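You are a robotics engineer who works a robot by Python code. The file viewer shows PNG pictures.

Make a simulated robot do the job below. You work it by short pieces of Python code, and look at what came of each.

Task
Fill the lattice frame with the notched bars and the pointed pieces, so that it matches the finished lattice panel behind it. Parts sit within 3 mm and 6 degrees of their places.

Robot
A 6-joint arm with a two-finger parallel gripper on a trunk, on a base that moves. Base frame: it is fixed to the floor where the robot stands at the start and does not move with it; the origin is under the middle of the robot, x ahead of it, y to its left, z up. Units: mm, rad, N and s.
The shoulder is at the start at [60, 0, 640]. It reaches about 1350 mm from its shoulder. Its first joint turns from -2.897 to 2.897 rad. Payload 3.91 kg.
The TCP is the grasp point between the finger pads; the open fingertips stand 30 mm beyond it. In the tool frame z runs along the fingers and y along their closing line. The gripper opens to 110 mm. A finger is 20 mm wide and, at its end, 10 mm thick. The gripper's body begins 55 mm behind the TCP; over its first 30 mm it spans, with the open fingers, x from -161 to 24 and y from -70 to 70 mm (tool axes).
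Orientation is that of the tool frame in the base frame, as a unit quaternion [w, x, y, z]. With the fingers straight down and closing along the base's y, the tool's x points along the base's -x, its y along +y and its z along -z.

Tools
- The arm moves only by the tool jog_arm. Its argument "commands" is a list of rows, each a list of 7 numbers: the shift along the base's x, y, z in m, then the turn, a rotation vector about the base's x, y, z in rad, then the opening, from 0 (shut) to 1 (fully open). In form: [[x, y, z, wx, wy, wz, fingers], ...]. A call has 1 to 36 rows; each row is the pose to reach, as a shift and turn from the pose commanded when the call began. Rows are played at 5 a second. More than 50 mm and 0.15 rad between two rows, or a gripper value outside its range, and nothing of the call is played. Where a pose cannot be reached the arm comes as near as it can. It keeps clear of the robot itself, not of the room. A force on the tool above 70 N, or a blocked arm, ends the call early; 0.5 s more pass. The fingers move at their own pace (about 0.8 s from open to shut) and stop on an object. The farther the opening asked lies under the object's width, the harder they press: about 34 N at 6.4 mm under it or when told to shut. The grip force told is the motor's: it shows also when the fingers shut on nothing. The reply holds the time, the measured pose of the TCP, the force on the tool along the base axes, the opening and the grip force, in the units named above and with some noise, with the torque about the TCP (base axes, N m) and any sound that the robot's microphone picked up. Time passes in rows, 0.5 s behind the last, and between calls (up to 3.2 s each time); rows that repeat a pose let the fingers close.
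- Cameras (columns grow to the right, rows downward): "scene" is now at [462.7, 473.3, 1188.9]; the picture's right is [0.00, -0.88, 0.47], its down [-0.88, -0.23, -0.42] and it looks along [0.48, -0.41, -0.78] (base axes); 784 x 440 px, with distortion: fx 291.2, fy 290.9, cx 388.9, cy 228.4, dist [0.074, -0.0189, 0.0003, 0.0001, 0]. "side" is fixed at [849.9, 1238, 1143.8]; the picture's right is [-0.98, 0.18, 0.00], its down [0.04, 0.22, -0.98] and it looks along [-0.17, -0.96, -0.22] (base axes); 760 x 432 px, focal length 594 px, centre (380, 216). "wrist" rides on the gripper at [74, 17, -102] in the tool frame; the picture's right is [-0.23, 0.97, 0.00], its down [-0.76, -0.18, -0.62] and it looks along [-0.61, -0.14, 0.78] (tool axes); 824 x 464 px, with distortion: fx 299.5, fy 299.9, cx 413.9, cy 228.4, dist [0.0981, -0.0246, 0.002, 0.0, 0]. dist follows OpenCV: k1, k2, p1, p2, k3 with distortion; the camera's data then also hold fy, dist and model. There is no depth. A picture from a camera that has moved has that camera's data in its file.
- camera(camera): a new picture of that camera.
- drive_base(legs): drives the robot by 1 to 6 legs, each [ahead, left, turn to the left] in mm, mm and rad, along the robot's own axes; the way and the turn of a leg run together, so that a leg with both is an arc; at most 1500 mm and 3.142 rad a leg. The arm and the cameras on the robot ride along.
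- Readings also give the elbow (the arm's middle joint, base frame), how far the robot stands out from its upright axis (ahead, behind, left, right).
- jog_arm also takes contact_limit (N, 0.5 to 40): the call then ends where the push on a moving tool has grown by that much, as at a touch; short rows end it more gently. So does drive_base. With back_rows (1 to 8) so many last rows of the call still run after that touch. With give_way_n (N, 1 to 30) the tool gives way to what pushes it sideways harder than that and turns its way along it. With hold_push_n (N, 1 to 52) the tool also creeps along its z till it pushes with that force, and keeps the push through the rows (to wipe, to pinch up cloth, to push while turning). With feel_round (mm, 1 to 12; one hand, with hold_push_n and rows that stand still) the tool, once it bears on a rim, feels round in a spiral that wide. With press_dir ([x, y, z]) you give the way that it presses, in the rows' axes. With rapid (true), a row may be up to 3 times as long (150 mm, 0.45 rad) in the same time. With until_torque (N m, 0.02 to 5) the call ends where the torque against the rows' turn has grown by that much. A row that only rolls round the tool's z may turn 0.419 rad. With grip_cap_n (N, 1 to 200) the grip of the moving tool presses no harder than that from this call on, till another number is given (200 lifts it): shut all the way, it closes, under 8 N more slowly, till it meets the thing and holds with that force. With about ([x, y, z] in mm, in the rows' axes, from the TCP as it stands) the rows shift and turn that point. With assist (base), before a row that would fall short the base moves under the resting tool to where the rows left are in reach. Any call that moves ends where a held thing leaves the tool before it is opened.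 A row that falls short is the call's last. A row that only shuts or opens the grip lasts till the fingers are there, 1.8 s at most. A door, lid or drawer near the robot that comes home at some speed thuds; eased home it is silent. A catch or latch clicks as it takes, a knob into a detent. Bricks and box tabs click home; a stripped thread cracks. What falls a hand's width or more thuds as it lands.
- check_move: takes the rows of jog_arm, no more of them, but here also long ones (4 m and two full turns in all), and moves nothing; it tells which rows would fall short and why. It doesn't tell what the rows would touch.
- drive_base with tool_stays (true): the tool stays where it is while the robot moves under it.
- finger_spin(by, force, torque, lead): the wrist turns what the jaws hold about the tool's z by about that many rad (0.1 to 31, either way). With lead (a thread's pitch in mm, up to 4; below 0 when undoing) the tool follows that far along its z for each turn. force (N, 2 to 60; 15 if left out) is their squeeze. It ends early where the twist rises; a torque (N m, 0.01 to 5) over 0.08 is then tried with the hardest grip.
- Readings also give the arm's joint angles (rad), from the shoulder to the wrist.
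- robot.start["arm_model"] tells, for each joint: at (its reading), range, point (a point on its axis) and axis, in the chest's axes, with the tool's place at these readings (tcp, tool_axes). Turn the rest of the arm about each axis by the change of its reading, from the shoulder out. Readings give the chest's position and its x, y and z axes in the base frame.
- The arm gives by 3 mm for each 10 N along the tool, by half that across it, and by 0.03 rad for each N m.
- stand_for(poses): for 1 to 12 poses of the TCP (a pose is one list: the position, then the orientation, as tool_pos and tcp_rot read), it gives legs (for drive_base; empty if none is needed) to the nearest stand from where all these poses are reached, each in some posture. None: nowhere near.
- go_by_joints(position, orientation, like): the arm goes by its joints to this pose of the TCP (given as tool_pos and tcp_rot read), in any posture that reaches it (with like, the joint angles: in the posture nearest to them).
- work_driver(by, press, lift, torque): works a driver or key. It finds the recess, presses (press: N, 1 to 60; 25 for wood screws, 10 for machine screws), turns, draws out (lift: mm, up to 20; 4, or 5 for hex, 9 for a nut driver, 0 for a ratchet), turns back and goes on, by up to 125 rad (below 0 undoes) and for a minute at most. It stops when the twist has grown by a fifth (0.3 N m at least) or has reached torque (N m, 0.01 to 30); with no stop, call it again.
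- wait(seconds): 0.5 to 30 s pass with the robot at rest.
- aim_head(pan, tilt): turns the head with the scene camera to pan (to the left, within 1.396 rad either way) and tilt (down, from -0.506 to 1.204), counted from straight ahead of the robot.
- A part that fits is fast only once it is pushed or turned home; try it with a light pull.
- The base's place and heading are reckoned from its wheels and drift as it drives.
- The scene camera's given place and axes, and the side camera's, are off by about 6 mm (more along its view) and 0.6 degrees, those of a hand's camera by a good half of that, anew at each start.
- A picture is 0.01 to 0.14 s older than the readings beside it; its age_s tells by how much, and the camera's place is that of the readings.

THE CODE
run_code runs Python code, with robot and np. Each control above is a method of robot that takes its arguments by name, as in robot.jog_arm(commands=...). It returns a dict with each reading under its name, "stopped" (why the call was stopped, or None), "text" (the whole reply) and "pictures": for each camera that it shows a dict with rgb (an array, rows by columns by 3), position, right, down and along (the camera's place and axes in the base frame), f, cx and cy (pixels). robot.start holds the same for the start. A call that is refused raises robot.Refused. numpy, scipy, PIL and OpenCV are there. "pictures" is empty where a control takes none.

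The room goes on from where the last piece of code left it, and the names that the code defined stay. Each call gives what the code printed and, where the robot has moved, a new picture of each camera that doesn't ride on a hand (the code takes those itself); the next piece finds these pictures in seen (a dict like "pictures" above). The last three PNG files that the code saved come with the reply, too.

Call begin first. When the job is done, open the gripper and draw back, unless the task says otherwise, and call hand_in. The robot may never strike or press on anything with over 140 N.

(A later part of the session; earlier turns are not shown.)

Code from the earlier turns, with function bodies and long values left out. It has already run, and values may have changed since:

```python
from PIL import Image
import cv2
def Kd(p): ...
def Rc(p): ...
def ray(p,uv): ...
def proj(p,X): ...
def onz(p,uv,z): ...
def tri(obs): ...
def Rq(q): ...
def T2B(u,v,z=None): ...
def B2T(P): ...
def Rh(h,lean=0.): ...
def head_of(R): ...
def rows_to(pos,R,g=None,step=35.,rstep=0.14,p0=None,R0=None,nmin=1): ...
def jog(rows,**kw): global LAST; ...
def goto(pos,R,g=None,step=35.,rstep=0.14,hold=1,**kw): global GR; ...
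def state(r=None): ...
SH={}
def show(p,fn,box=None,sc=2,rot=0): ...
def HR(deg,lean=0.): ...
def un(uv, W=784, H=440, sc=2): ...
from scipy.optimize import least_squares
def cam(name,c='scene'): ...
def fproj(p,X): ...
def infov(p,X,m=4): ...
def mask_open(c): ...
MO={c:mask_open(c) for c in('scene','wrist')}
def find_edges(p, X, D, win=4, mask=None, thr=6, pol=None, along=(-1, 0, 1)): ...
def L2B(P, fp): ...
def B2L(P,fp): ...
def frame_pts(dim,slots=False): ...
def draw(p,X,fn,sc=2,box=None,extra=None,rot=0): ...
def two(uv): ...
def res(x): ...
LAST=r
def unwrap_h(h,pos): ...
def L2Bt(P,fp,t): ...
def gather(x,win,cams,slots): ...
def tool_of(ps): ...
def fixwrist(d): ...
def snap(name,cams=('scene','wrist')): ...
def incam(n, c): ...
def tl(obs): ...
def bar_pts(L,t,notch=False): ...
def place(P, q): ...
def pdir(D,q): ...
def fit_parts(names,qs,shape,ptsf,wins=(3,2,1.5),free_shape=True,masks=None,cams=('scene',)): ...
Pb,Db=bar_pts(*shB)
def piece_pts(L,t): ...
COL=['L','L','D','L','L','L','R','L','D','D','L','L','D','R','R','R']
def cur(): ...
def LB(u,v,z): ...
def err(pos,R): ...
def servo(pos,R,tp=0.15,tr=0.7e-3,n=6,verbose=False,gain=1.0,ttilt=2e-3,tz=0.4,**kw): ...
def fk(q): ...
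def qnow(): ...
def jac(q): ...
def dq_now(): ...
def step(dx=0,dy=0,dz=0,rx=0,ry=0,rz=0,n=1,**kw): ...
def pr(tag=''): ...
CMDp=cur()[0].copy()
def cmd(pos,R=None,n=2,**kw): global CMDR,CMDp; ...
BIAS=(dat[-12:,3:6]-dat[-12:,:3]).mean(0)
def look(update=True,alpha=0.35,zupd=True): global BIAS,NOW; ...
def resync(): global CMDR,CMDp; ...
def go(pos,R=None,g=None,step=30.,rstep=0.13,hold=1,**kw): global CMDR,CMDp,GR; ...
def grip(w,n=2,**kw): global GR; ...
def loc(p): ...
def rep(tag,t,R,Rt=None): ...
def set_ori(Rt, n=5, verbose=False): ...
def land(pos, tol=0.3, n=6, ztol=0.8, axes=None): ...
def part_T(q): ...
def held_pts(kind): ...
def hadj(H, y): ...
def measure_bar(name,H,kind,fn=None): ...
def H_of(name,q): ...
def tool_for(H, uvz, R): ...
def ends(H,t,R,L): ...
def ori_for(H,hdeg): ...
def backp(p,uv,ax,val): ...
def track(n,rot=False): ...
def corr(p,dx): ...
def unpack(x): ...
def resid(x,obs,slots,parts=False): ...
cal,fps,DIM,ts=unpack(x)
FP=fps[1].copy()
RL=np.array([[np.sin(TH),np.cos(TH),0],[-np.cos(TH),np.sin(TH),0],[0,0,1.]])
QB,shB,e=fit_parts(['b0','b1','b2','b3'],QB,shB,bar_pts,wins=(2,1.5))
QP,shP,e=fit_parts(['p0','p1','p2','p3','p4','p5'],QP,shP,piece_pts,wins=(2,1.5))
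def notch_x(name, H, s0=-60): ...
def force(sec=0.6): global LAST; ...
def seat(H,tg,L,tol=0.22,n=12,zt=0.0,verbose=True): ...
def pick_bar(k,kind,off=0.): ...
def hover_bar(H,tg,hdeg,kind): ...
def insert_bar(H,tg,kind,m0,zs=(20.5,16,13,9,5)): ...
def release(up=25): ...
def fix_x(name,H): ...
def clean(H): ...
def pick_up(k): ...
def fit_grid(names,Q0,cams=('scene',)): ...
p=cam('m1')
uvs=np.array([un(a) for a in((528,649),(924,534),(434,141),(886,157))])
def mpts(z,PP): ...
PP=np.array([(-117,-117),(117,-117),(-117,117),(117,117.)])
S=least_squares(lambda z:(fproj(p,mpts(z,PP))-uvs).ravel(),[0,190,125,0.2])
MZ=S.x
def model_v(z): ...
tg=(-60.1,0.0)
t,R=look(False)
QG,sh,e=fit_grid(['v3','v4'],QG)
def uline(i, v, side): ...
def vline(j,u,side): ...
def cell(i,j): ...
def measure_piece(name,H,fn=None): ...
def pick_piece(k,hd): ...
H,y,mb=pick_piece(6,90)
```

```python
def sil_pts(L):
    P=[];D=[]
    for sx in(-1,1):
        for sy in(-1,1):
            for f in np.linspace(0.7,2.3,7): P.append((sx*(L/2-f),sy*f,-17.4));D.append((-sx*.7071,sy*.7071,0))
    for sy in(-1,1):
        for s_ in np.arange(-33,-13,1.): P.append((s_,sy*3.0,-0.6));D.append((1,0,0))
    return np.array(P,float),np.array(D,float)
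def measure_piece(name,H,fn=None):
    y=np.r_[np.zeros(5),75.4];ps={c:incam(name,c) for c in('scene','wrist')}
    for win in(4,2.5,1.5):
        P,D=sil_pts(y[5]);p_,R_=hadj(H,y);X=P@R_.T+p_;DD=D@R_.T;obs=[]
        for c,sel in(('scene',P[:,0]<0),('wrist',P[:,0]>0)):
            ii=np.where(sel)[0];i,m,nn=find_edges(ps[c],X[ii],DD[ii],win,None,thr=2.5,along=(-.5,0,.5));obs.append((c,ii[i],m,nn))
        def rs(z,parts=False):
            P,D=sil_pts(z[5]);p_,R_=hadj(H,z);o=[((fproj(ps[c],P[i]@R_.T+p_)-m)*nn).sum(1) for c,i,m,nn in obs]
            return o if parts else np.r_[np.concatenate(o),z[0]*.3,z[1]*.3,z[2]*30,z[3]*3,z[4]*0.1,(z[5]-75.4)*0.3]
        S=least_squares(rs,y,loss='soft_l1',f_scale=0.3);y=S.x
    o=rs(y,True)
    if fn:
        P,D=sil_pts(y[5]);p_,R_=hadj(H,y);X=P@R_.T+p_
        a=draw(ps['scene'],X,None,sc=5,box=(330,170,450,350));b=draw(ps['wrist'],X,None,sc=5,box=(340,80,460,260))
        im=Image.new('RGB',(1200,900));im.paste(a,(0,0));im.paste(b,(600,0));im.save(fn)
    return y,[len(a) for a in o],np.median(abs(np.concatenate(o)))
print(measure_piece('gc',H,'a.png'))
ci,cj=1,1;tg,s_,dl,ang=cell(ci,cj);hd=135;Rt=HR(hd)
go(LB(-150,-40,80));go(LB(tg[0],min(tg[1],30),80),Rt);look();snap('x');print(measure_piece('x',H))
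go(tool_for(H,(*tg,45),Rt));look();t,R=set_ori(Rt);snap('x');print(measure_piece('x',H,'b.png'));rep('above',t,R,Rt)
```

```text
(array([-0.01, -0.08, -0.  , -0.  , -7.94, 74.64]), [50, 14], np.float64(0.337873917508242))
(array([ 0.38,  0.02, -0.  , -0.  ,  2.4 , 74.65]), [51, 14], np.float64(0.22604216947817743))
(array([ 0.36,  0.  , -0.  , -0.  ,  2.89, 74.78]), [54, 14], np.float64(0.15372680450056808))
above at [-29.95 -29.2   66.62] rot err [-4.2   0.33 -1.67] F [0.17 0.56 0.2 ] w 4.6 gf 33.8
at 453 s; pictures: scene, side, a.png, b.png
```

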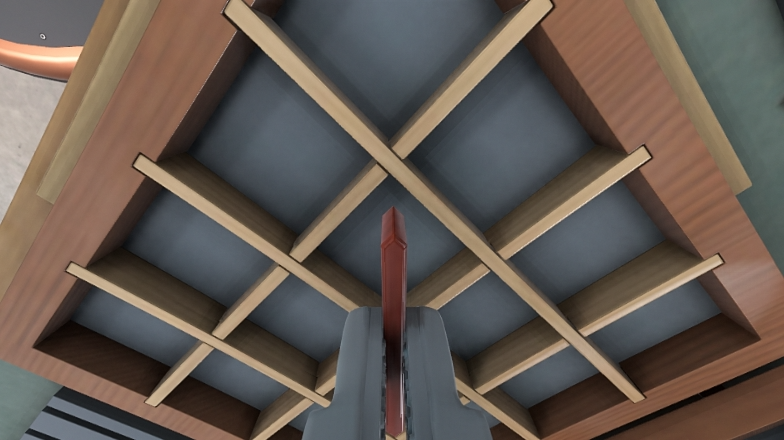

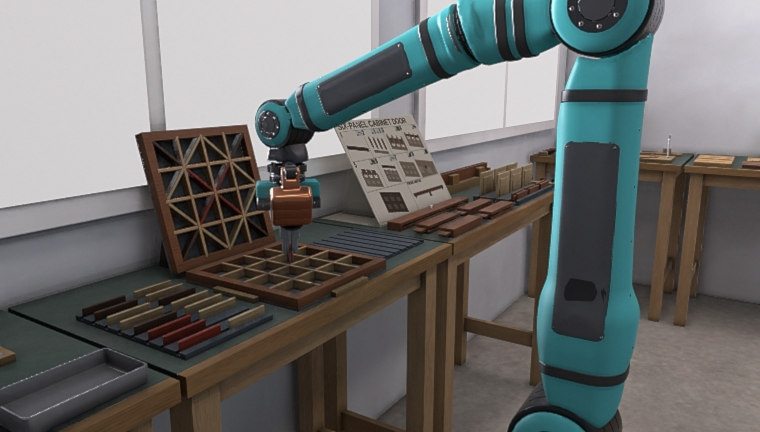

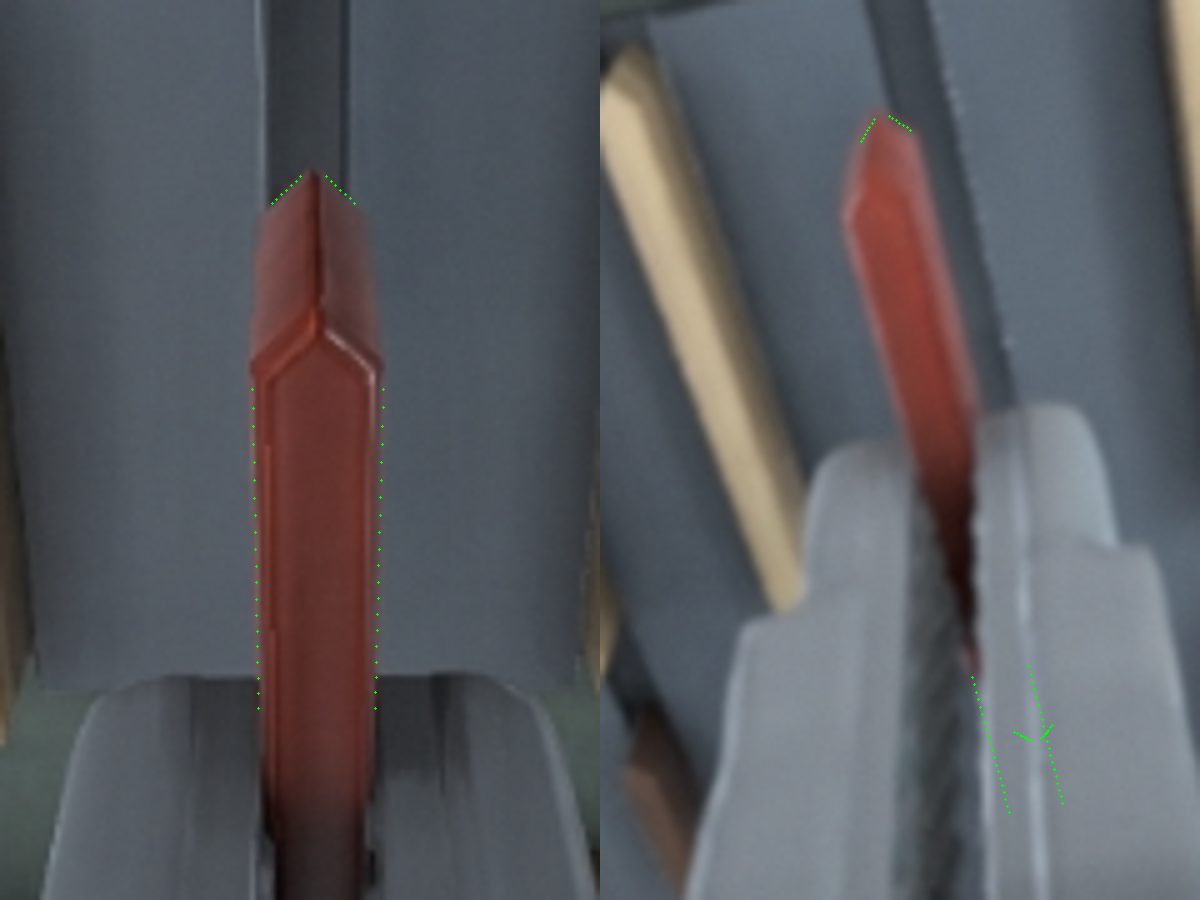

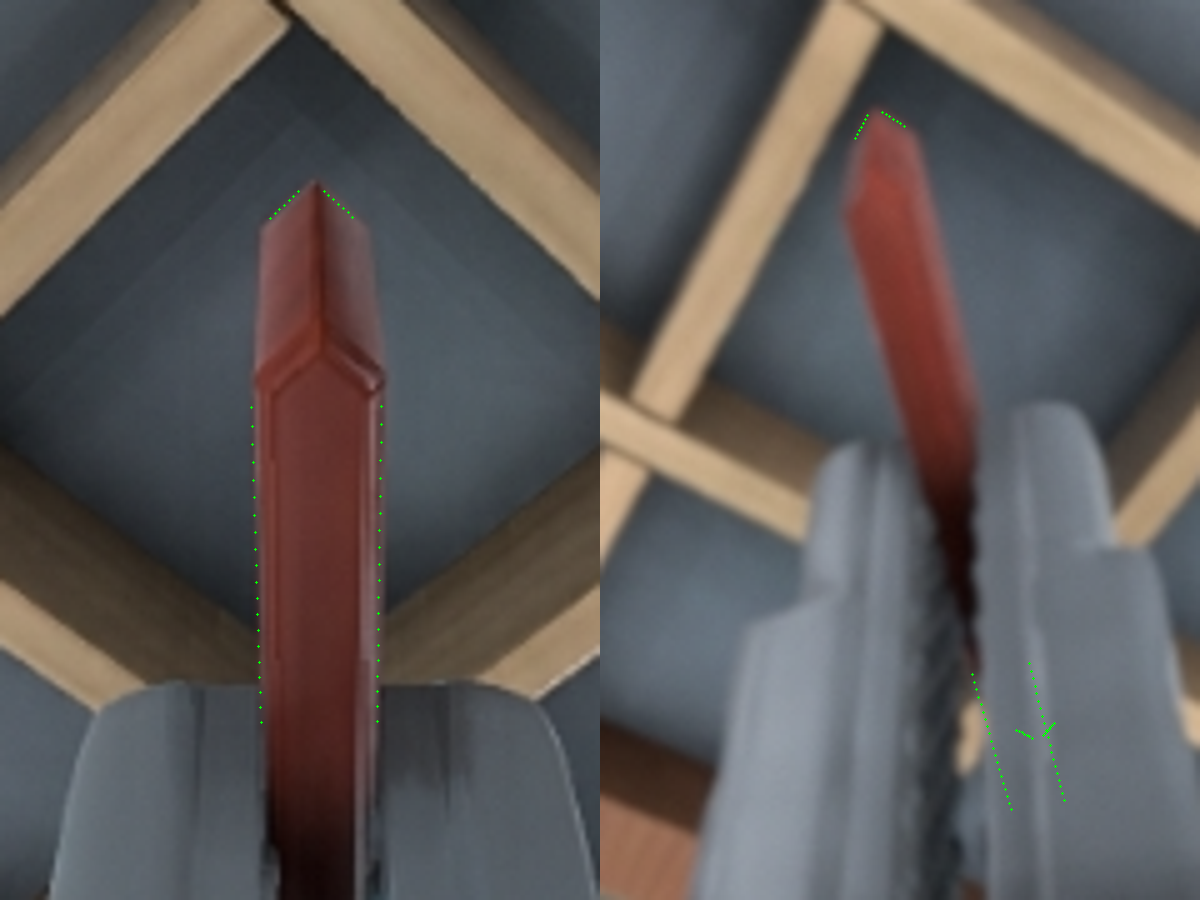

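```python
def insert_piece(H,tg,tries=5):
    t,R=look(False)
    for z in (30,26,23.5):
        go(tool_for(H,(*tg,z),R));t,R=look()
    F0=force(0.8)
    for a in range(tries):
        go(tool_for(H,(*tg,20.5),R));t,R=look();c=ends(H,t,R,75).mean(0)
        if abs(c[:2]-tg).max()>0.6 and a<tries-1:
            go(tool_for(H,(*tg,23.5),R));look();go(tool_for(H,(*tg,20.5),R));t,R=look()
        ok=True
        for z in(16.3,13,8,4):
            go(tool_for(H,(*tg,z),R));f=force(0.5)-F0;t,R=look(update=abs(f).max()<1.2)
            c=ends(H,t,R,75).mean(0);print('  z',z,'off',c[:2]-tg,'bottom %.2f'%c[2],'F',f)
            if f[2]>2.2+(z<14)*1.5: ok=False;break
        if ok: return True
        print('  blocked, lifting');go(tool_for(H,(*tg,23),R));look()
    return False
def finish_piece(H,tg):
    t,R=look(False)
    go(tool_for(H,(*tg,-0.3),R));f=force(0.5);t,R=look(zupd=False);c=ends(H,t,R,75).mean(0);print('  down: off',c[:2]-tg,'bottom %.2f'%c[2],'F',f)
    if c[2]>-17.4 and f[2]<2:
        go(tool_for(H,(*tg,-1.5),R));f=force(0.5);t,R=look(False);c=ends(H,t,R,75).mean(0);print('  down: off',c[:2]-tg,'bottom %.2f'%c[2],'F',f)
    assert c[2]<-16.8
    grip(14,n=4);t,R=look(False);go(t+[0,0,16],step=8);look();go(t+[0,0,58]);look()
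H=hadj(H,np.array([0.2,0,0,0,0]))
ok=insert_piece(H,tg);print(ok)
if ok:
    finish_piece(H,tg);snap('f');show(SH['f']['scene'],'a.png')
```

```text
z 16.3 off [ 0.1  -0.62] bottom -2.48 F [0.12 0.18 0.15]
  z 13 off [0.21 0.44] bottom -5.17 F [ 0.2  -0.05  0.19]
  z 8 off [0.27 0.09] bottom -9.47 F [-0.18  0.06  0.25]
  z 4 off [ 0.26 -0.2 ] bottom -13.78 F [-0.21  0.11  0.47]
True
  down: off [-0.41  0.16] bottom -18.43 F [0.07 0.28 0.73]
at 466 s; pictures: scene, side, a.png
```

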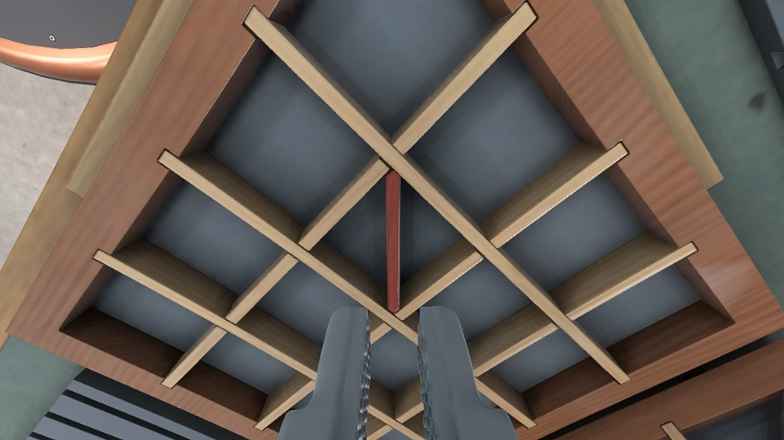

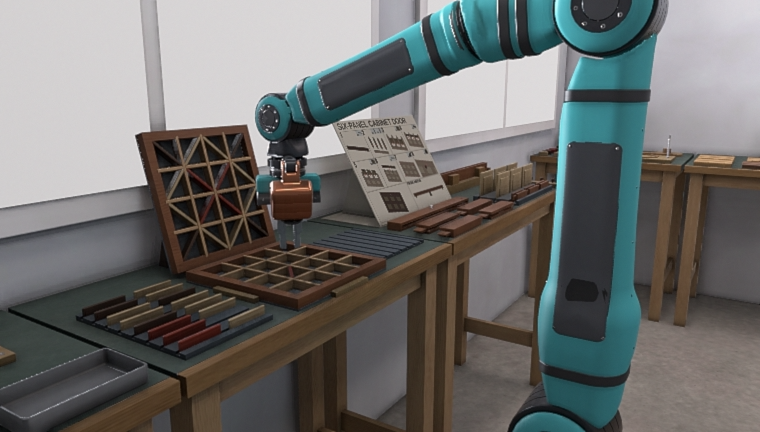

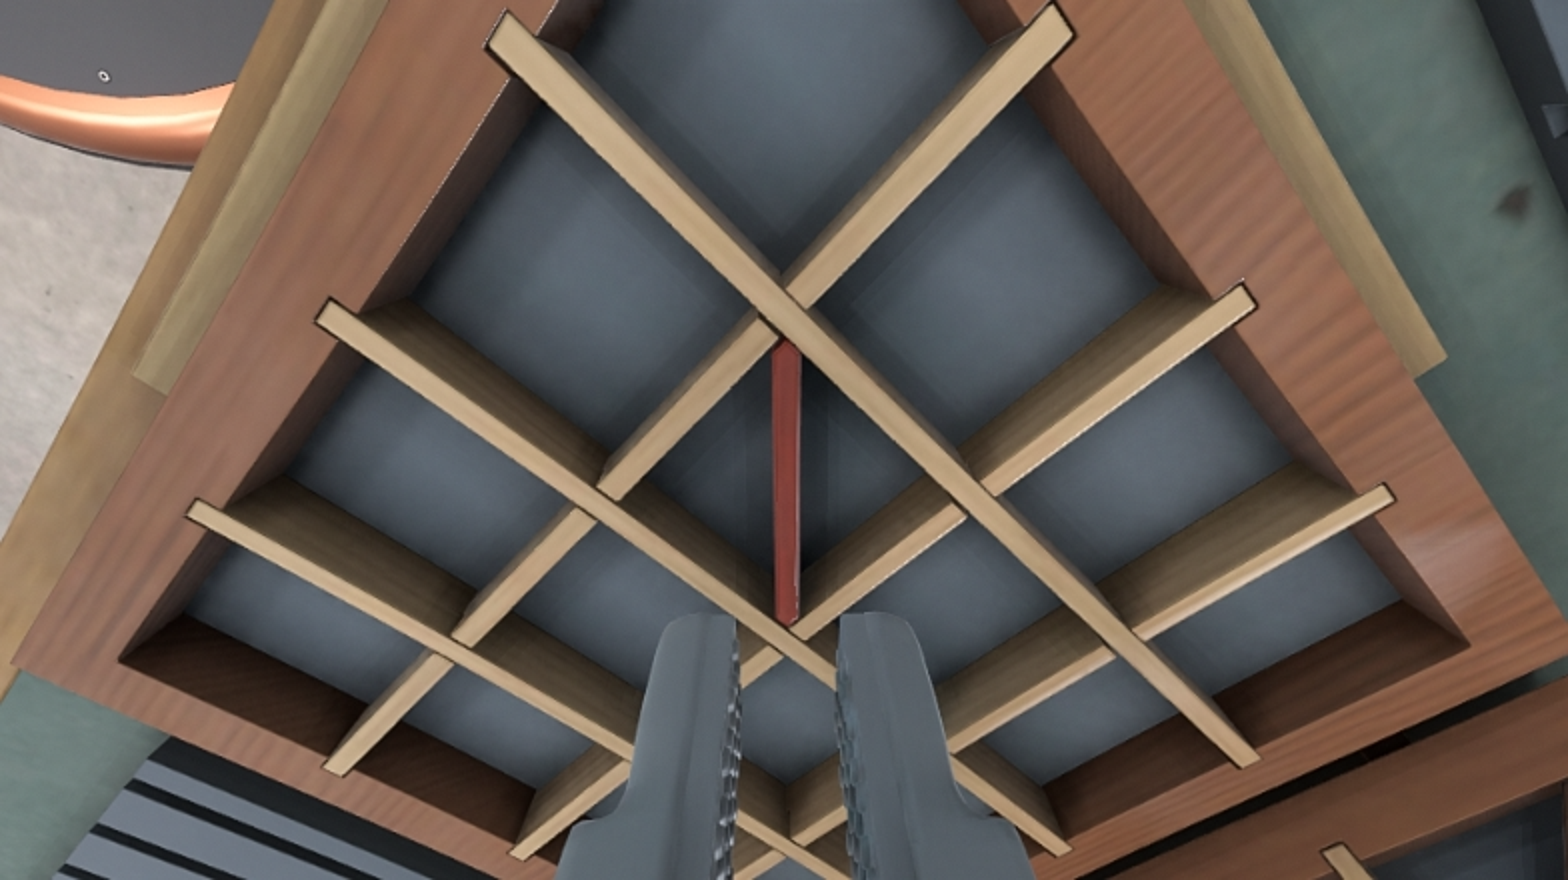

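```python
MC={'scene':np.ones((440,784),np.uint8),'wrist':MO['wrist'].copy()}
cv2.fillPoly(MC['scene'],[np.array([(265,440),(280,400),(320,298),(372,298),(372,190),(416,190),(416,298),(470,298),(505,400),(520,440)])],0)
def refit_grid(name):
    global QG
    p=cam(name);P,D=bar_pts(*shB);keep=(abs(P[:,0])<112)&(np.min(abs(P[:,0:1]-np.array([-60,0,60])),axis=1)>9);P=P[keep];D=D[keep];out=[]
    for j in range(6):
        q0=QG[j].copy();ax=1 if j<3 else 0;z=np.zeros(2)
        def qq(z): q=q0.copy();q[ax]+=z[0];q[3]+=z[1]*1e-3;return q
        for win in(2.5,1.5):
            i,m,nn=find_edges(p,L2B(place(P,qq(z)),FP),pdir(D,qq(z)),win,MC['scene'])
            if len(i)<15: break
            z=least_squares(lambda z:np.r_[((fproj(p,L2B(place(P[i],qq(z)),FP))-m)*nn).sum(1),z[0]*1.0,z[1]*0.15],z,loss='soft_l1',f_scale=0.25).x
        QG[j]=qq(z);out.append(round(QG[j][ax],2))
    print('  bars',out,np.round(((QG[:,3]+.5)%(np.pi/2)-.5)*1e3,1))
DONE={(1,1):6}
def do_piece(k,ci,cj):
    global H,tg
    _,s_,_,_=cell(ci,cj)
    hd=135 if s_>0 else (45 if cj<3 else -135);hp=90 if hd>0 else -90
    want='R' if ci in(1,2) and cj in(1,2) else 'D' if ci in(0,3) and cj in(0,3) else 'L'
    assert COL[k]==want and k not in DONE.values() and (ci,cj) not in DONE
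    print('piece',k,COL[k],'-> cell',ci,cj,'heading',hd)
    H,y,mb=pick_piece(k,hp)
    tg=cell(ci,cj)[0];Rt=HR(hd)
    go(LB(QP[k][0]+20,min(QP[k][1],20),80));go(LB(tg[0],min(tg[1],30),80),Rt)
    go(LB(tg[0],tg[1],80));look();snap('x');refit_grid('x');m1=measure_piece('x',H)
    tg,_,dl,_=cell(ci,cj)
    go(tool_for(H,(*tg,42),Rt));look();t,R=set_ori(Rt);snap('x');m2=measure_piece('x',H,'a.png');rep('  above',t,R,Rt)
    print('  inhand',m1[0],m2[0],'diag %.2f'%dl)
    assert abs(m2[0][0])<1.5 and abs(m2[0][1])<0.7
    H=hadj(H,np.array([np.clip(np.median([m1[0][0],m2[0][0],y[0]])-0.15,-0.5,0.5)*0.6,0,0,0,0]))
    ok=insert_piece(H,tg)
    if not ok: raise RuntimeError('not inserted')
    finish_piece(H,tg);DONE[(ci,cj)]=k;snap('f')
for k,ci,cj in((15,2,2),(14,1,2),(13,2,1)): do_piece(k,ci,cj)
show(SH['f']['scene'],'b.png')
```

```text
piece 15 R -> cell 2 2 heading 135
round at [-309.72 -106.91   21.52] rot err [1.53 0.16 0.37] F [ 0.61 -0.66 -1.2 ] w 14.8 gf 0.1
 before (array([ 0.61, -0.38, -0.  ,  0.  , -8.06, 75.43]), [53, 9], np.float64(0.2073580279307264))
lift at [-309.52 -107.73   70.76] rot err [ 0.47 -0.52  0.32] F [ 0.14 -0.01  0.5 ] w 4.9 gf 33.6
 lifted [-0.11 -0.05 -0.   -0.   -6.68 74.82] [51, 14] 0.34932075829738646 H [-0.19  0.   21.8 ] bias of the measure 0.612693705407751
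  bars [np.float64(60.12), np.float64(0.25), np.float64(-59.84), np.float64(-60.29), np.float64(0.04), np.float64(60.09)] [2.6 3.2 3.1 3.  4.9 2.6]
  above at [30.88 30.21 63.91] rot err [-3.39 -2.91  2.56] F [-0.19  0.5  -0.3 ] w 4.9 gf 33.9
  inhand [ 0.08 -0.07 -0.   -0.   -1.75 74.76] [ 0.09 -0.05  0.    0.   -1.4  74.86] diag 76.31
  z 16.3 off [0.23 0.02] bottom -1.39 F [ 0.42 -0.03 -0.36]
  z 13 off [-0.46  0.49] bottom -4.79 F [-0.31 -0.13 -0.16]
  z 8 off [-0.81  0.79] bottom -10.05 F [ 1.1  -0.34 -0.83]
  z 4 off [-0.14 -0.18] bottom -14.50 F [ 0.36 -0.04 -0.6 ]
  down: off [-0.11 -0.69] bottom -18.41 F [-0.04  0.16  0.6 ]
piece 14 R -> cell 1 2 heading 45
round at [-309.57  -74.71   21.15] rot err [-2.91 -3.44  1.49] F [-0.19  0.5  -0.1 ] w 14.7 gf 0.1
 before (array([-0.01, -0.07,  0.  ,  0.  , -0.67, 74.58]), [53, 8], np.float64(0.15165324321716642))
lift at [-309.27  -75.19   68.61] rot err [-4.45 -4.38  1.5 ] F [-0.42  0.16 -0.3 ] w 4.9 gf 34.1
 lifted [-0.18 -0.05 -0.   -0.   -5.84 74.75] [51, 14] 0.33943923184623914 H [-0.37  0.   21.33] bias of the measure -0.011906550154322817
  bars [np.float64(60.54), np.float64(0.06), np.float64(-59.68), np.float64(-60.31), np.float64(-0.42), np.float64(59.91)] [3.2 2.4 3.1 3.4 3.4 2.1]
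  above at [-30.41  30.41  63.76] rot err [-2.07 -5.33 -3.87] F [0.3  0.41 0.7 ] w 4.9 gf 34.0
  inhand [ 0.13  0.08  0.   -0.    1.86 75.07] [ 0.15  0.1  -0.   -0.    1.28 75.07] diag 76.64
  z 16.3 off [-0.41  0.24] bottom -1.16 F [ 0.02 -0.27  0.21]
  z 13 off [-0.35 -0.11] bottom -5.66 F [ 0.27 -0.04  0.28]
  z 8 off [-0.36 -0.39] bottom -10.06 F [-0.2   0.1  -0.01]
  z 4 off [-0.74  0.15] bottom -13.52 F [1.44 0.11 0.18]
  down: off [-0.96 -0.68] bottom -18.05 F [2.35 0.96 1.05]
piece 13 R -> cell 2 1 heading 45
round at [-309.94  -43.19   21.43] rot err [ 0.9   1.49 -0.41] F [ 0.57 -0.03  0.6 ] w 14.8 gf 0.1
 before (array([ 0.07, -0.01,  0.  ,  0.  ,  1.83, 74.47]), [54, 11], np.float64(0.2021333247825281))
lift at [-310.77  -41.73   71.08] rot err [-0.7   0.8  -0.48] F [-0.37 -0.34  0.3 ] w 4.6 gf 34.0
 lifted [ 0.11  0.01 -0.   -0.01 -2.51 74.81] [52, 14] 0.4012471976972656 H [ 0.08  0.   21.77] bias of the measure 0.07127334092096971
  bars [np.float64(60.5), np.float64(-0.24), np.float64(-59.87), np.float64(-60.7), np.float64(-0.62), np.float64(59.71)] [3.9 3.7 3.8 4.4 4.4 2.9]
  above at [ 29.86 -30.56  63.51] rot err [ 0.59 -2.32 -1.16] F [-0.62  0.38  0.3 ] w 4.6 gf 34.1
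  inhand [ 0.29  0.13  0.   -0.    1.85 75.09] [ 0.31  0.13 -0.   -0.    1.21 75.05] diag 76.31
  z 16.3 off [0.67 0.03] bottom -2.25 F [ 0.24  0.53 -0.34]
  z 13 off [0.04 0.27] bottom -4.96 F [0.31 0.69 0.2 ]
  z 8 off [-0.65  0.45] bottom -9.75 F [-0.33  0.32  0.07]
  z 4 off [0.34 0.54] bottom -13.95 F [-0.4   0.31 -0.54]
  down: off [-0.23  0.57] bottom -18.26 F [-0.07 -0.39  0.24]
at 551 s; pictures: scene, side, a.png, b.png
```

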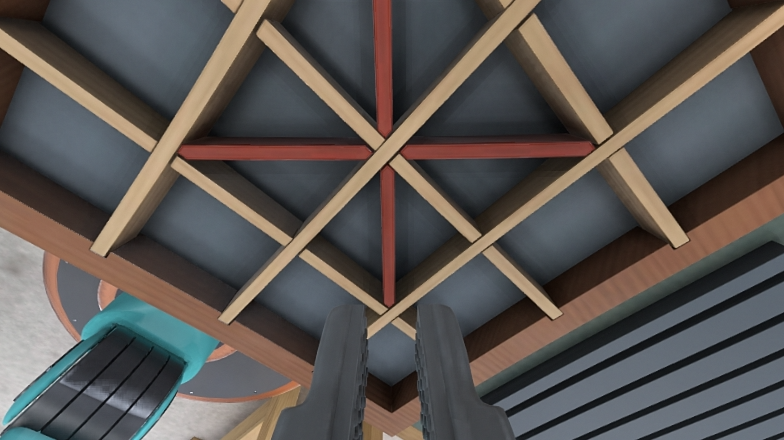

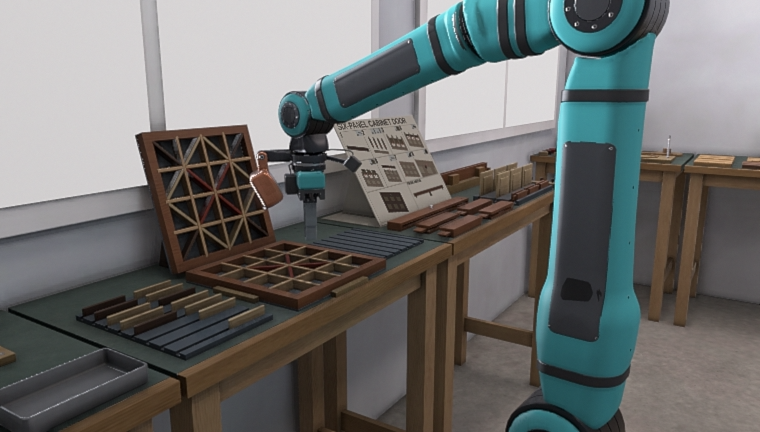

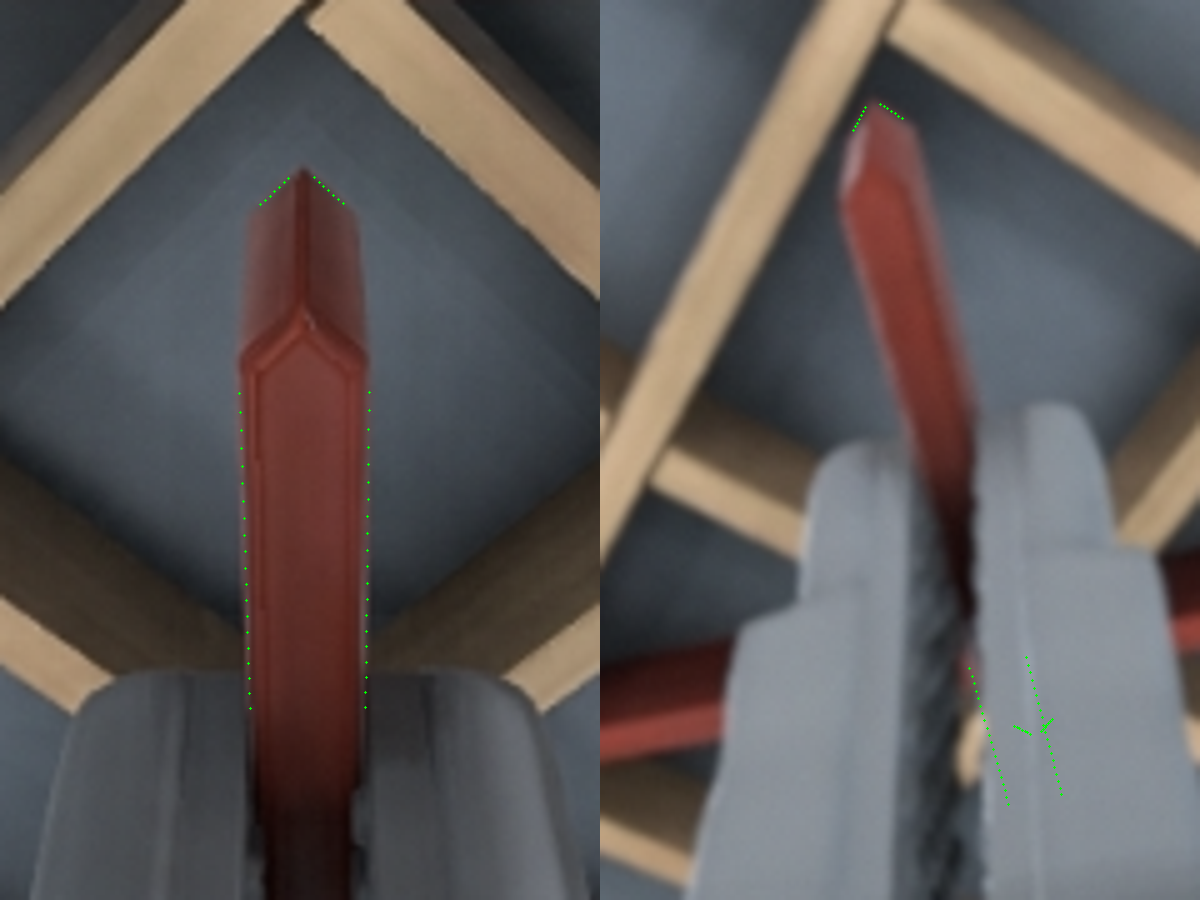

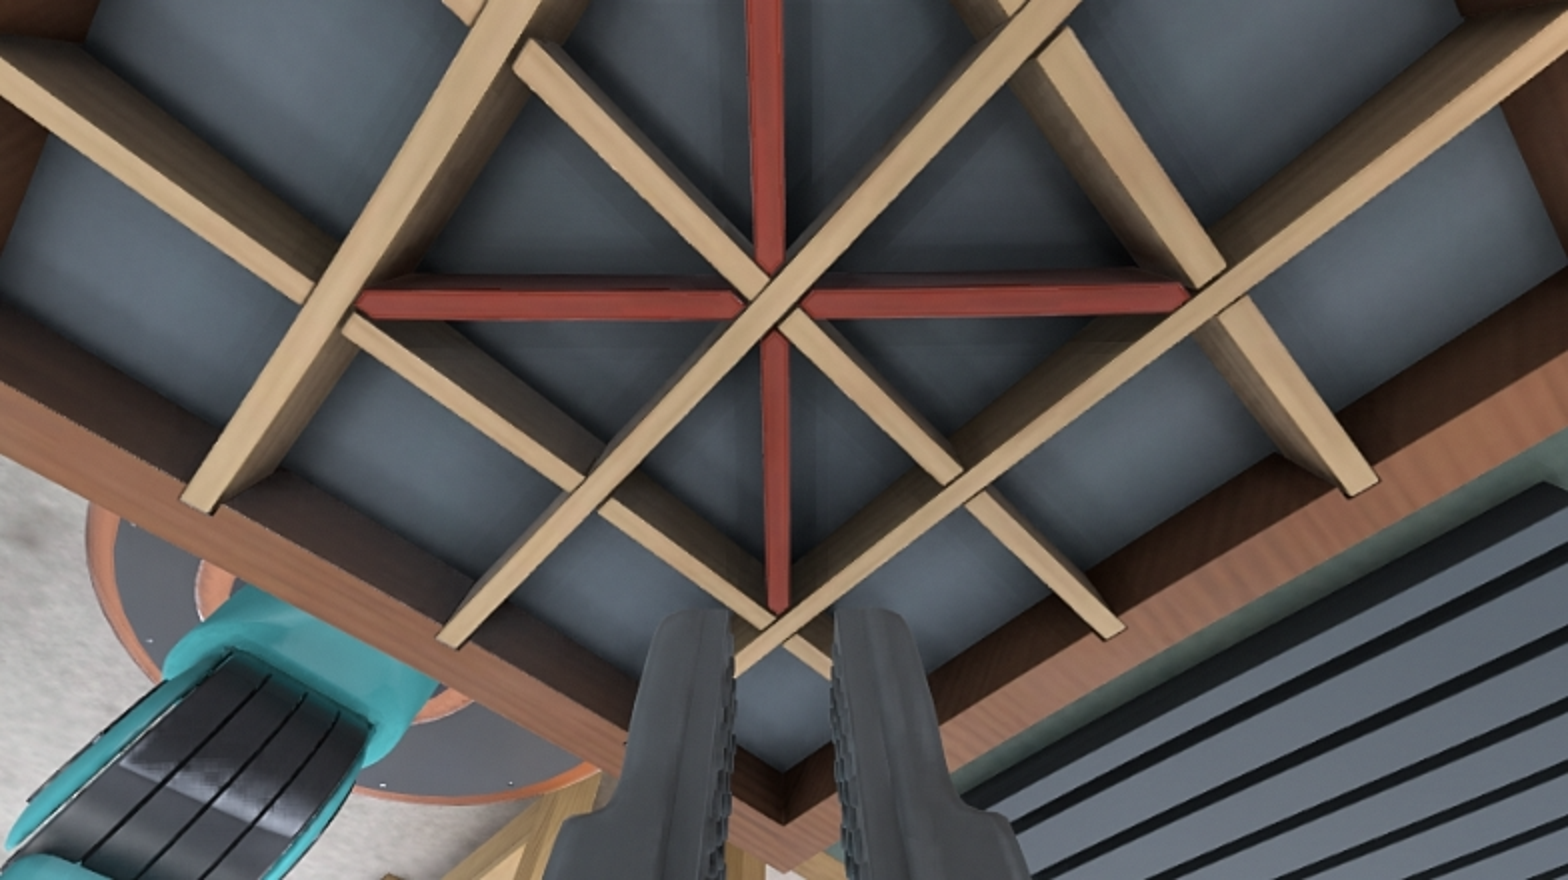

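```python
for k,ci,cj in((7,1,0),(5,2,0),(4,3,1),(3,3,2)): do_piece(k,ci,cj)
go(LB(30,10,130),HR(20));look();snap('f');show(SH['f']['scene'],'b.png')
```

```text
piece 7 L -> cell 1 0 heading 45
round at [-219.87 -107.34   20.63] rot err [-1.25  3.05  1.84] F [ 0.3   0.41 -0.6 ] w 15.0 gf 0.1
 before (array([ 0.2 ,  0.06, -0.  , -0.  ,  1.52, 74.91]), [54, 13], np.float64(0.15867213764815155))
lift at [-220.24 -106.39   70.77] rot err [-2.69  2.54  1.79] F [ 0.49 -0.09 -0.5 ] w 4.6 gf 33.9
 lifted [ 0.44 -0.02 -0.   -0.   -0.18 74.9 ] [54, 14] 0.2562926406735996 H [-0.06  0.   20.82] bias of the measure 0.20480161106277534
  bars [np.float64(60.5), np.float64(-0.24), np.float64(-59.88), np.float64(-60.65), np.float64(-0.7), np.float64(59.69)] [3.9 3.7 3.5 4.2 3.9 3.1]
  above at [-31.2  -90.69  62.91] rot err [-0.6   3.2   0.84] F [-0.52 -0.47  0.6 ] w 4.6 gf 33.8
  inhand [ 0.49  0.08  0.    0.    0.99 75.09] [ 0.5   0.09  0.    0.    1.33 75.13] diag 76.41
  z 16.3 off [0.16 0.4 ] bottom -1.79 F [ 0.01 -0.19 -0.11]
  z 13 off [0.08 0.06] bottom -5.00 F [ 0.19  0.32 -0.33]
  z 8 off [-0.06 -0.11] bottom -10.05 F [0.02 1.18 0.29]
  z 4 off [-0.15 -0.22] bottom -14.04 F [0.24 1.56 0.67]
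  down: off [-0.35  0.08] bottom -18.51 F [-0.03  0.04 -0.27]
piece 5 L -> cell 2 0 heading 135
round at [-220.91  -43.77   21.16] rot err [-0.14  1.04  0.6 ] F [0.36 0.05 1.1 ] w 14.9 gf 0.1
 before (array([ 0.07, -0.03, -0.  , -0.  , -0.9 , 74.72]), [50, 13], np.float64(0.19499027334202257))
lift at [-219.9   -42.38   70.3 ] rot err [-1.58  0.49  0.63] F [-0.18  0.79  0.1 ] w 4.9 gf 34.3
 lifted [ 0.23 -0.02 -0.   -0.    1.74 75.04] [54, 14] 0.3596325864916563 H [ 0.41  0.   21.23] bias of the measure 0.06525901104652738
  bars [np.float64(60.41), np.float64(0.5), np.float64(-59.53), np.float64(-60.68), np.float64(-0.59), np.float64(59.74)] [3.  3.1 3.3 4.2 4.2 3.5]
  above at [ 30.36 -88.68  63.41] rot err [ 3.83 -0.29 -2.95] F [-0.55  0.45  0.3 ] w 4.9 gf 33.7
  inhand [ 0.25 -0.    0.    0.   -1.92 74.81] [ 0.27 -0.    0.    0.   -2.13 74.85] diag 76.88
  z 16.3 off [-0.3  -0.59] bottom -1.83 F [-0.53  0.17  0.15]
  z 13 off [ 0.36 -0.26] bottom -5.02 F [-0.49  0.22  0.08]
  z 8 off [-0.39  0.41] bottom -9.72 F [-0.07 -0.1  -0.26]
  z 4 off [0.19 0.66] bottom -13.92 F [-0.04  0.19 -0.42]
  down: off [0.17 0.39] bottom -18.12 F [-0.23 -0.05 -0.32]
piece 4 L -> cell 3 1 heading 135
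round at [-219.55  -10.88   20.58] rot err [-0.96  0.8  -3.87] F [-0.08 -0.21 -0.7 ] w 14.8 gf 0.0
 before (array([ 0.02, -0.16,  0.  ,  0.  , -3.65, 74.6 ]), [53, 12], np.float64(0.14731476882462702))
lift at [-220.07  -11.82   70.1 ] rot err [-2.43  0.41 -3.75] F [0.44 0.26 0.5 ] w 5.0 gf 34.2
 lifted [ 0.23 -0.01 -0.   -0.    0.6  74.64] [51, 14] 0.20664684130683808 H [-0.51  0.   21.65] bias of the measure 0.019744811725514715
  bars [np.float64(60.4), np.float64(0.56), np.float64(-59.4), np.float64(-60.68), np.float64(-0.61), np.float64(59.93)] [2.9 3.6 4.2 4.2 4.  3.9]
  above at [ 91.24 -29.05  64.35] rot err [ 0.76  2.38 -2.06] F [-0.15 -0.13  0.6 ] w 5.0 gf 34.1
  inhand [ 0.24 -0.04 -0.   -0.   -1.51 74.38] [ 0.27 -0.05 -0.   -0.   -1.18 74.46] diag 76.33
  z 16.3 off [-0.15  0.41] bottom -1.91 F [ 0.08 -0.17  0.29]
  z 13 off [-0.09  0.06] bottom -4.61 F [ 0.21  0.29 -0.05]
  z 8 off [-0.15  0.41] bottom -9.81 F [0.02 0.07 0.32]
  z 4 off [-0.16 -0.03] bottom -13.81 F [ 0.16 -0.29  0.1 ]
  down: off [-0.11 -0.37] bottom -18.11 F [-0.35 -0.29 -0.15]
piece 3 L -> cell 3 2 heading 45
round at [-220.2    20.8    21.45] rot err [-3.46  1.14  1.97] F [-0.58 -0.26 -0.1 ] w 14.9 gf 0.0
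 before (array([ 0.02, -0.18,  0.  ,  0.  , -4.58, 74.49]), [51, 12], np.float64(0.150568725889875))
lift at [-219.26   19.42   70.38] rot err [-5.27  0.79  1.95] F [-0.64 -0.04  0.3 ] w 4.9 gf 34.0
 lifted [ 0.22 -0.04 -0.   -0.   -2.92 74.9 ] [47, 14] 0.1776006260409189 H [ 0.17  0.   21.42] bias of the measure 0.020292212443555266
  bars [np.float64(60.54), np.float64(0.74), np.float64(-59.16), np.float64(-60.68), np.float64(-0.6), np.float64(59.91)] [4.1 4.5 4.8 4.2 4.5 4.4]
  above at [88.82 31.18 63.74] rot err [1.34 0.62 4.04] F [ 0.57  0.12 -0.3 ] w 4.9 gf 34.1
  inhand [ 0.35  0.06  0.    0.    1.15 75.13] [ 0.37  0.06  0.    0.    1.27 75.13] diag 76.28
  z 16.3 off [-0.38  0.09] bottom -1.67 F [ 0.21 -0.02 -0.04]
  z 13 off [ 0.38 -0.23] bottom -5.11 F [-0.43  0.57  0.49]
  z 8 off [ 0.48 -0.43] bottom -9.60 F [-0.46 -0.12  0.2 ]
  z 4 off [ 0.48 -0.73] bottom -13.98 F [-0.28  0.12  0.11]
  down: off [ 0.53 -1.11] bottom -18.36 F [-0.44 -0.21  0.18]
at 671 s; pictures: scene, side, a.png, b.png
```

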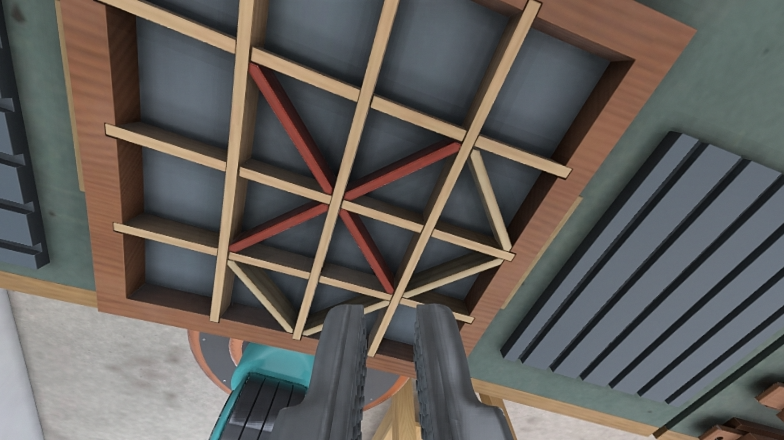

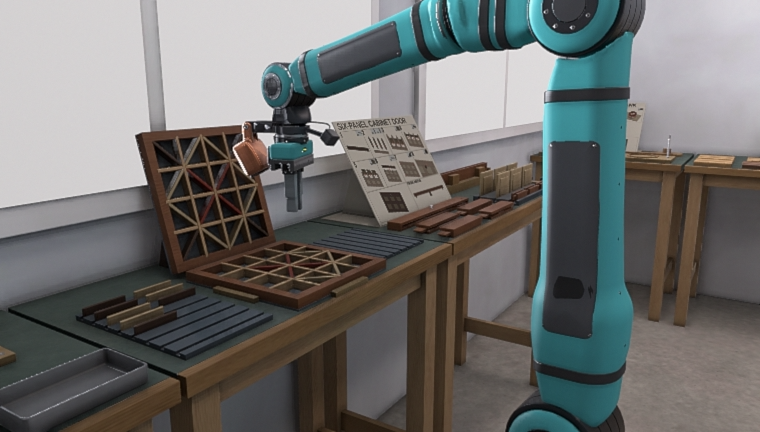

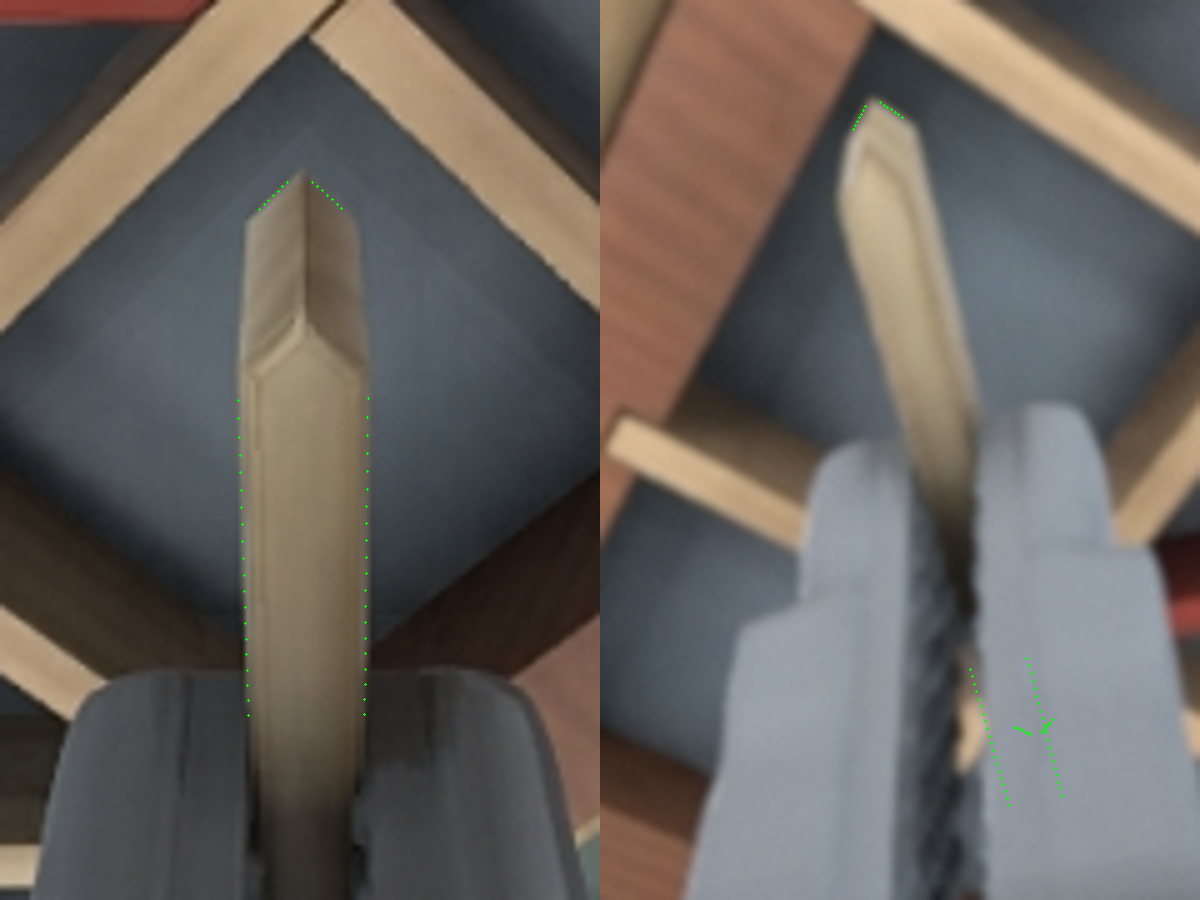

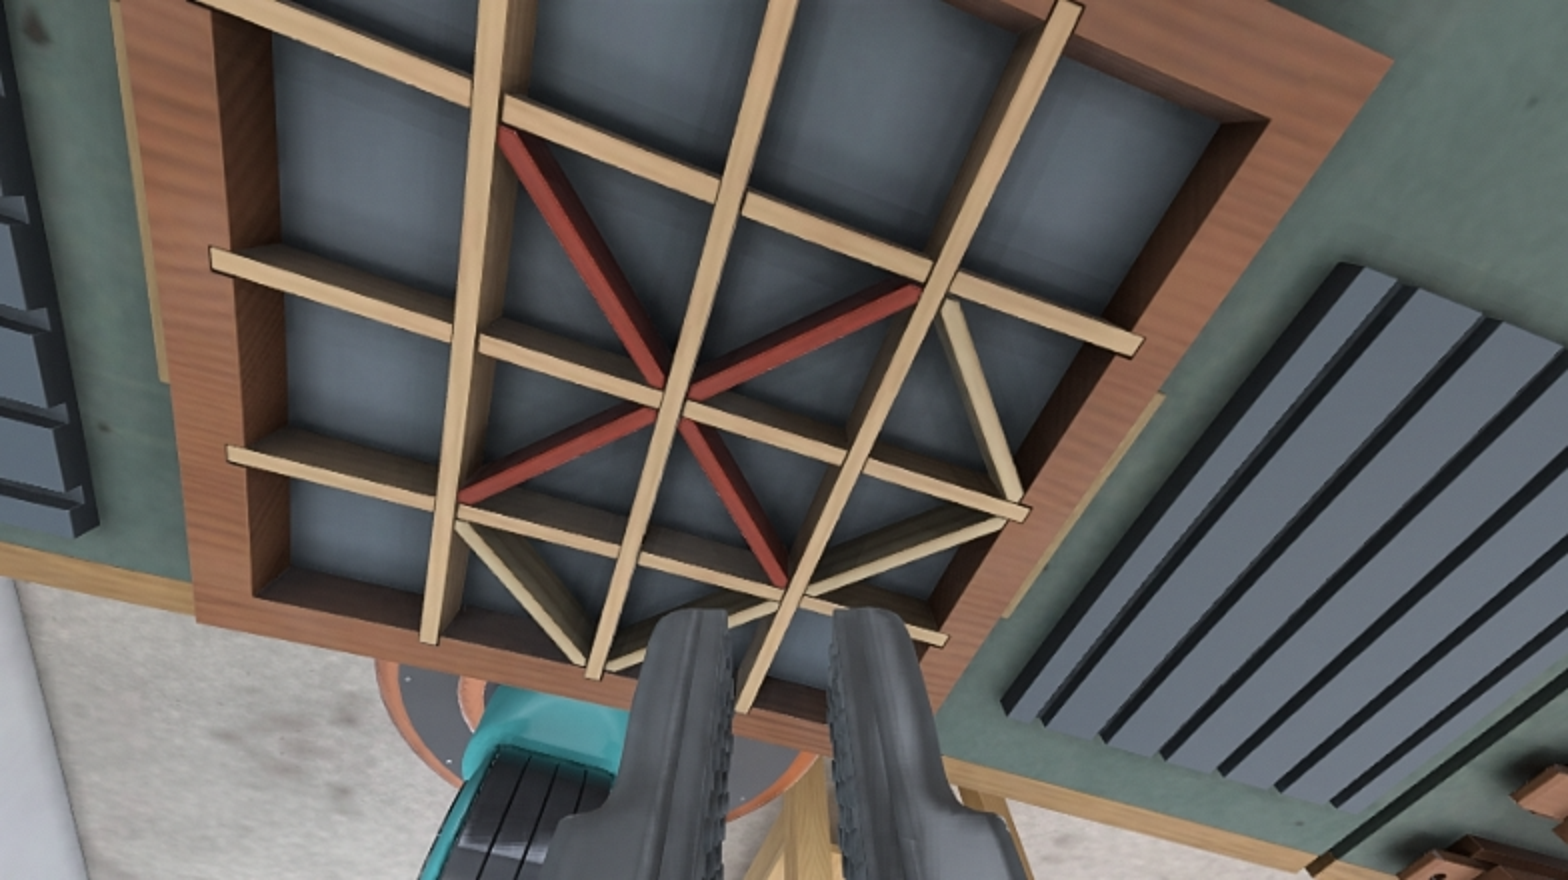

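```python
def fit_frame(names,masks=MC,z0=(0,0,0)):
    P,D=frame_pts(DIM,False);z=np.array(z0,float)
    def q_(z): return np.array([z[0],z[1],0,z[2]*1e-3])
    for win in(2.5,1.5):
        obs=[(cam(n),)+find_edges(cam(n),L2B(place(P,q_(z)),FP),pdir(D,q_(z)),win,masks['scene']) for n in names]
        S=least_squares(lambda z:np.r_[np.concatenate([((fproj(p,L2B(place(P[i],q_(z)),FP))-m)*nn).sum(1) for p,i,m,nn in obs]),(z-z0)*[1,1,.15]],z,loss='soft_l1',f_scale=0.25);z=S.x
    return z,np.median(abs(S.fun)),len(S.fun)
print('start',fit_frame(['e1','e4','e7'],MO),'after bars',fit_frame(['v3','v4'],MO),'now',fit_frame(['f']))
go(LB(0,30,150),HR(0));look();snap('w1');go(LB(-40,0,150),HR(90));look();snap('w2')
print(fit_frame(['w1','w2']));refit_grid('w1');refit_grid('w2');show(SH['w2']['scene'],'a.png')
```

```text
start (array([-0.  ,  0.05, -0.09]), np.float64(0.15512615761998672), 891) after bars (array([0.07, 0.39, 4.02]), np.float64(0.13278225823592565), 769) now (array([0.06, 0.4 , 3.92]), np.float64(0.11561821557543517), 236)
(array([0.1 , 0.33, 4.35]), np.float64(0.12542420785853128), 623)
  bars [np.float64(60.55), np.float64(0.23), np.float64(-59.28), np.float64(-60.26), np.float64(-0.36), np.float64(60.22)] [4.3 1.2 4.  4.2 3.4 4.1]
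  bars [np.float64(60.7), np.float64(0.36), np.float64(-59.26), np.float64(-60.24), np.float64(-0.36), np.float64(60.06)] [4.8 1.1 4.5 5.1 4.7 4.6]
at 675 s; pictures: scene, side, a.png
```

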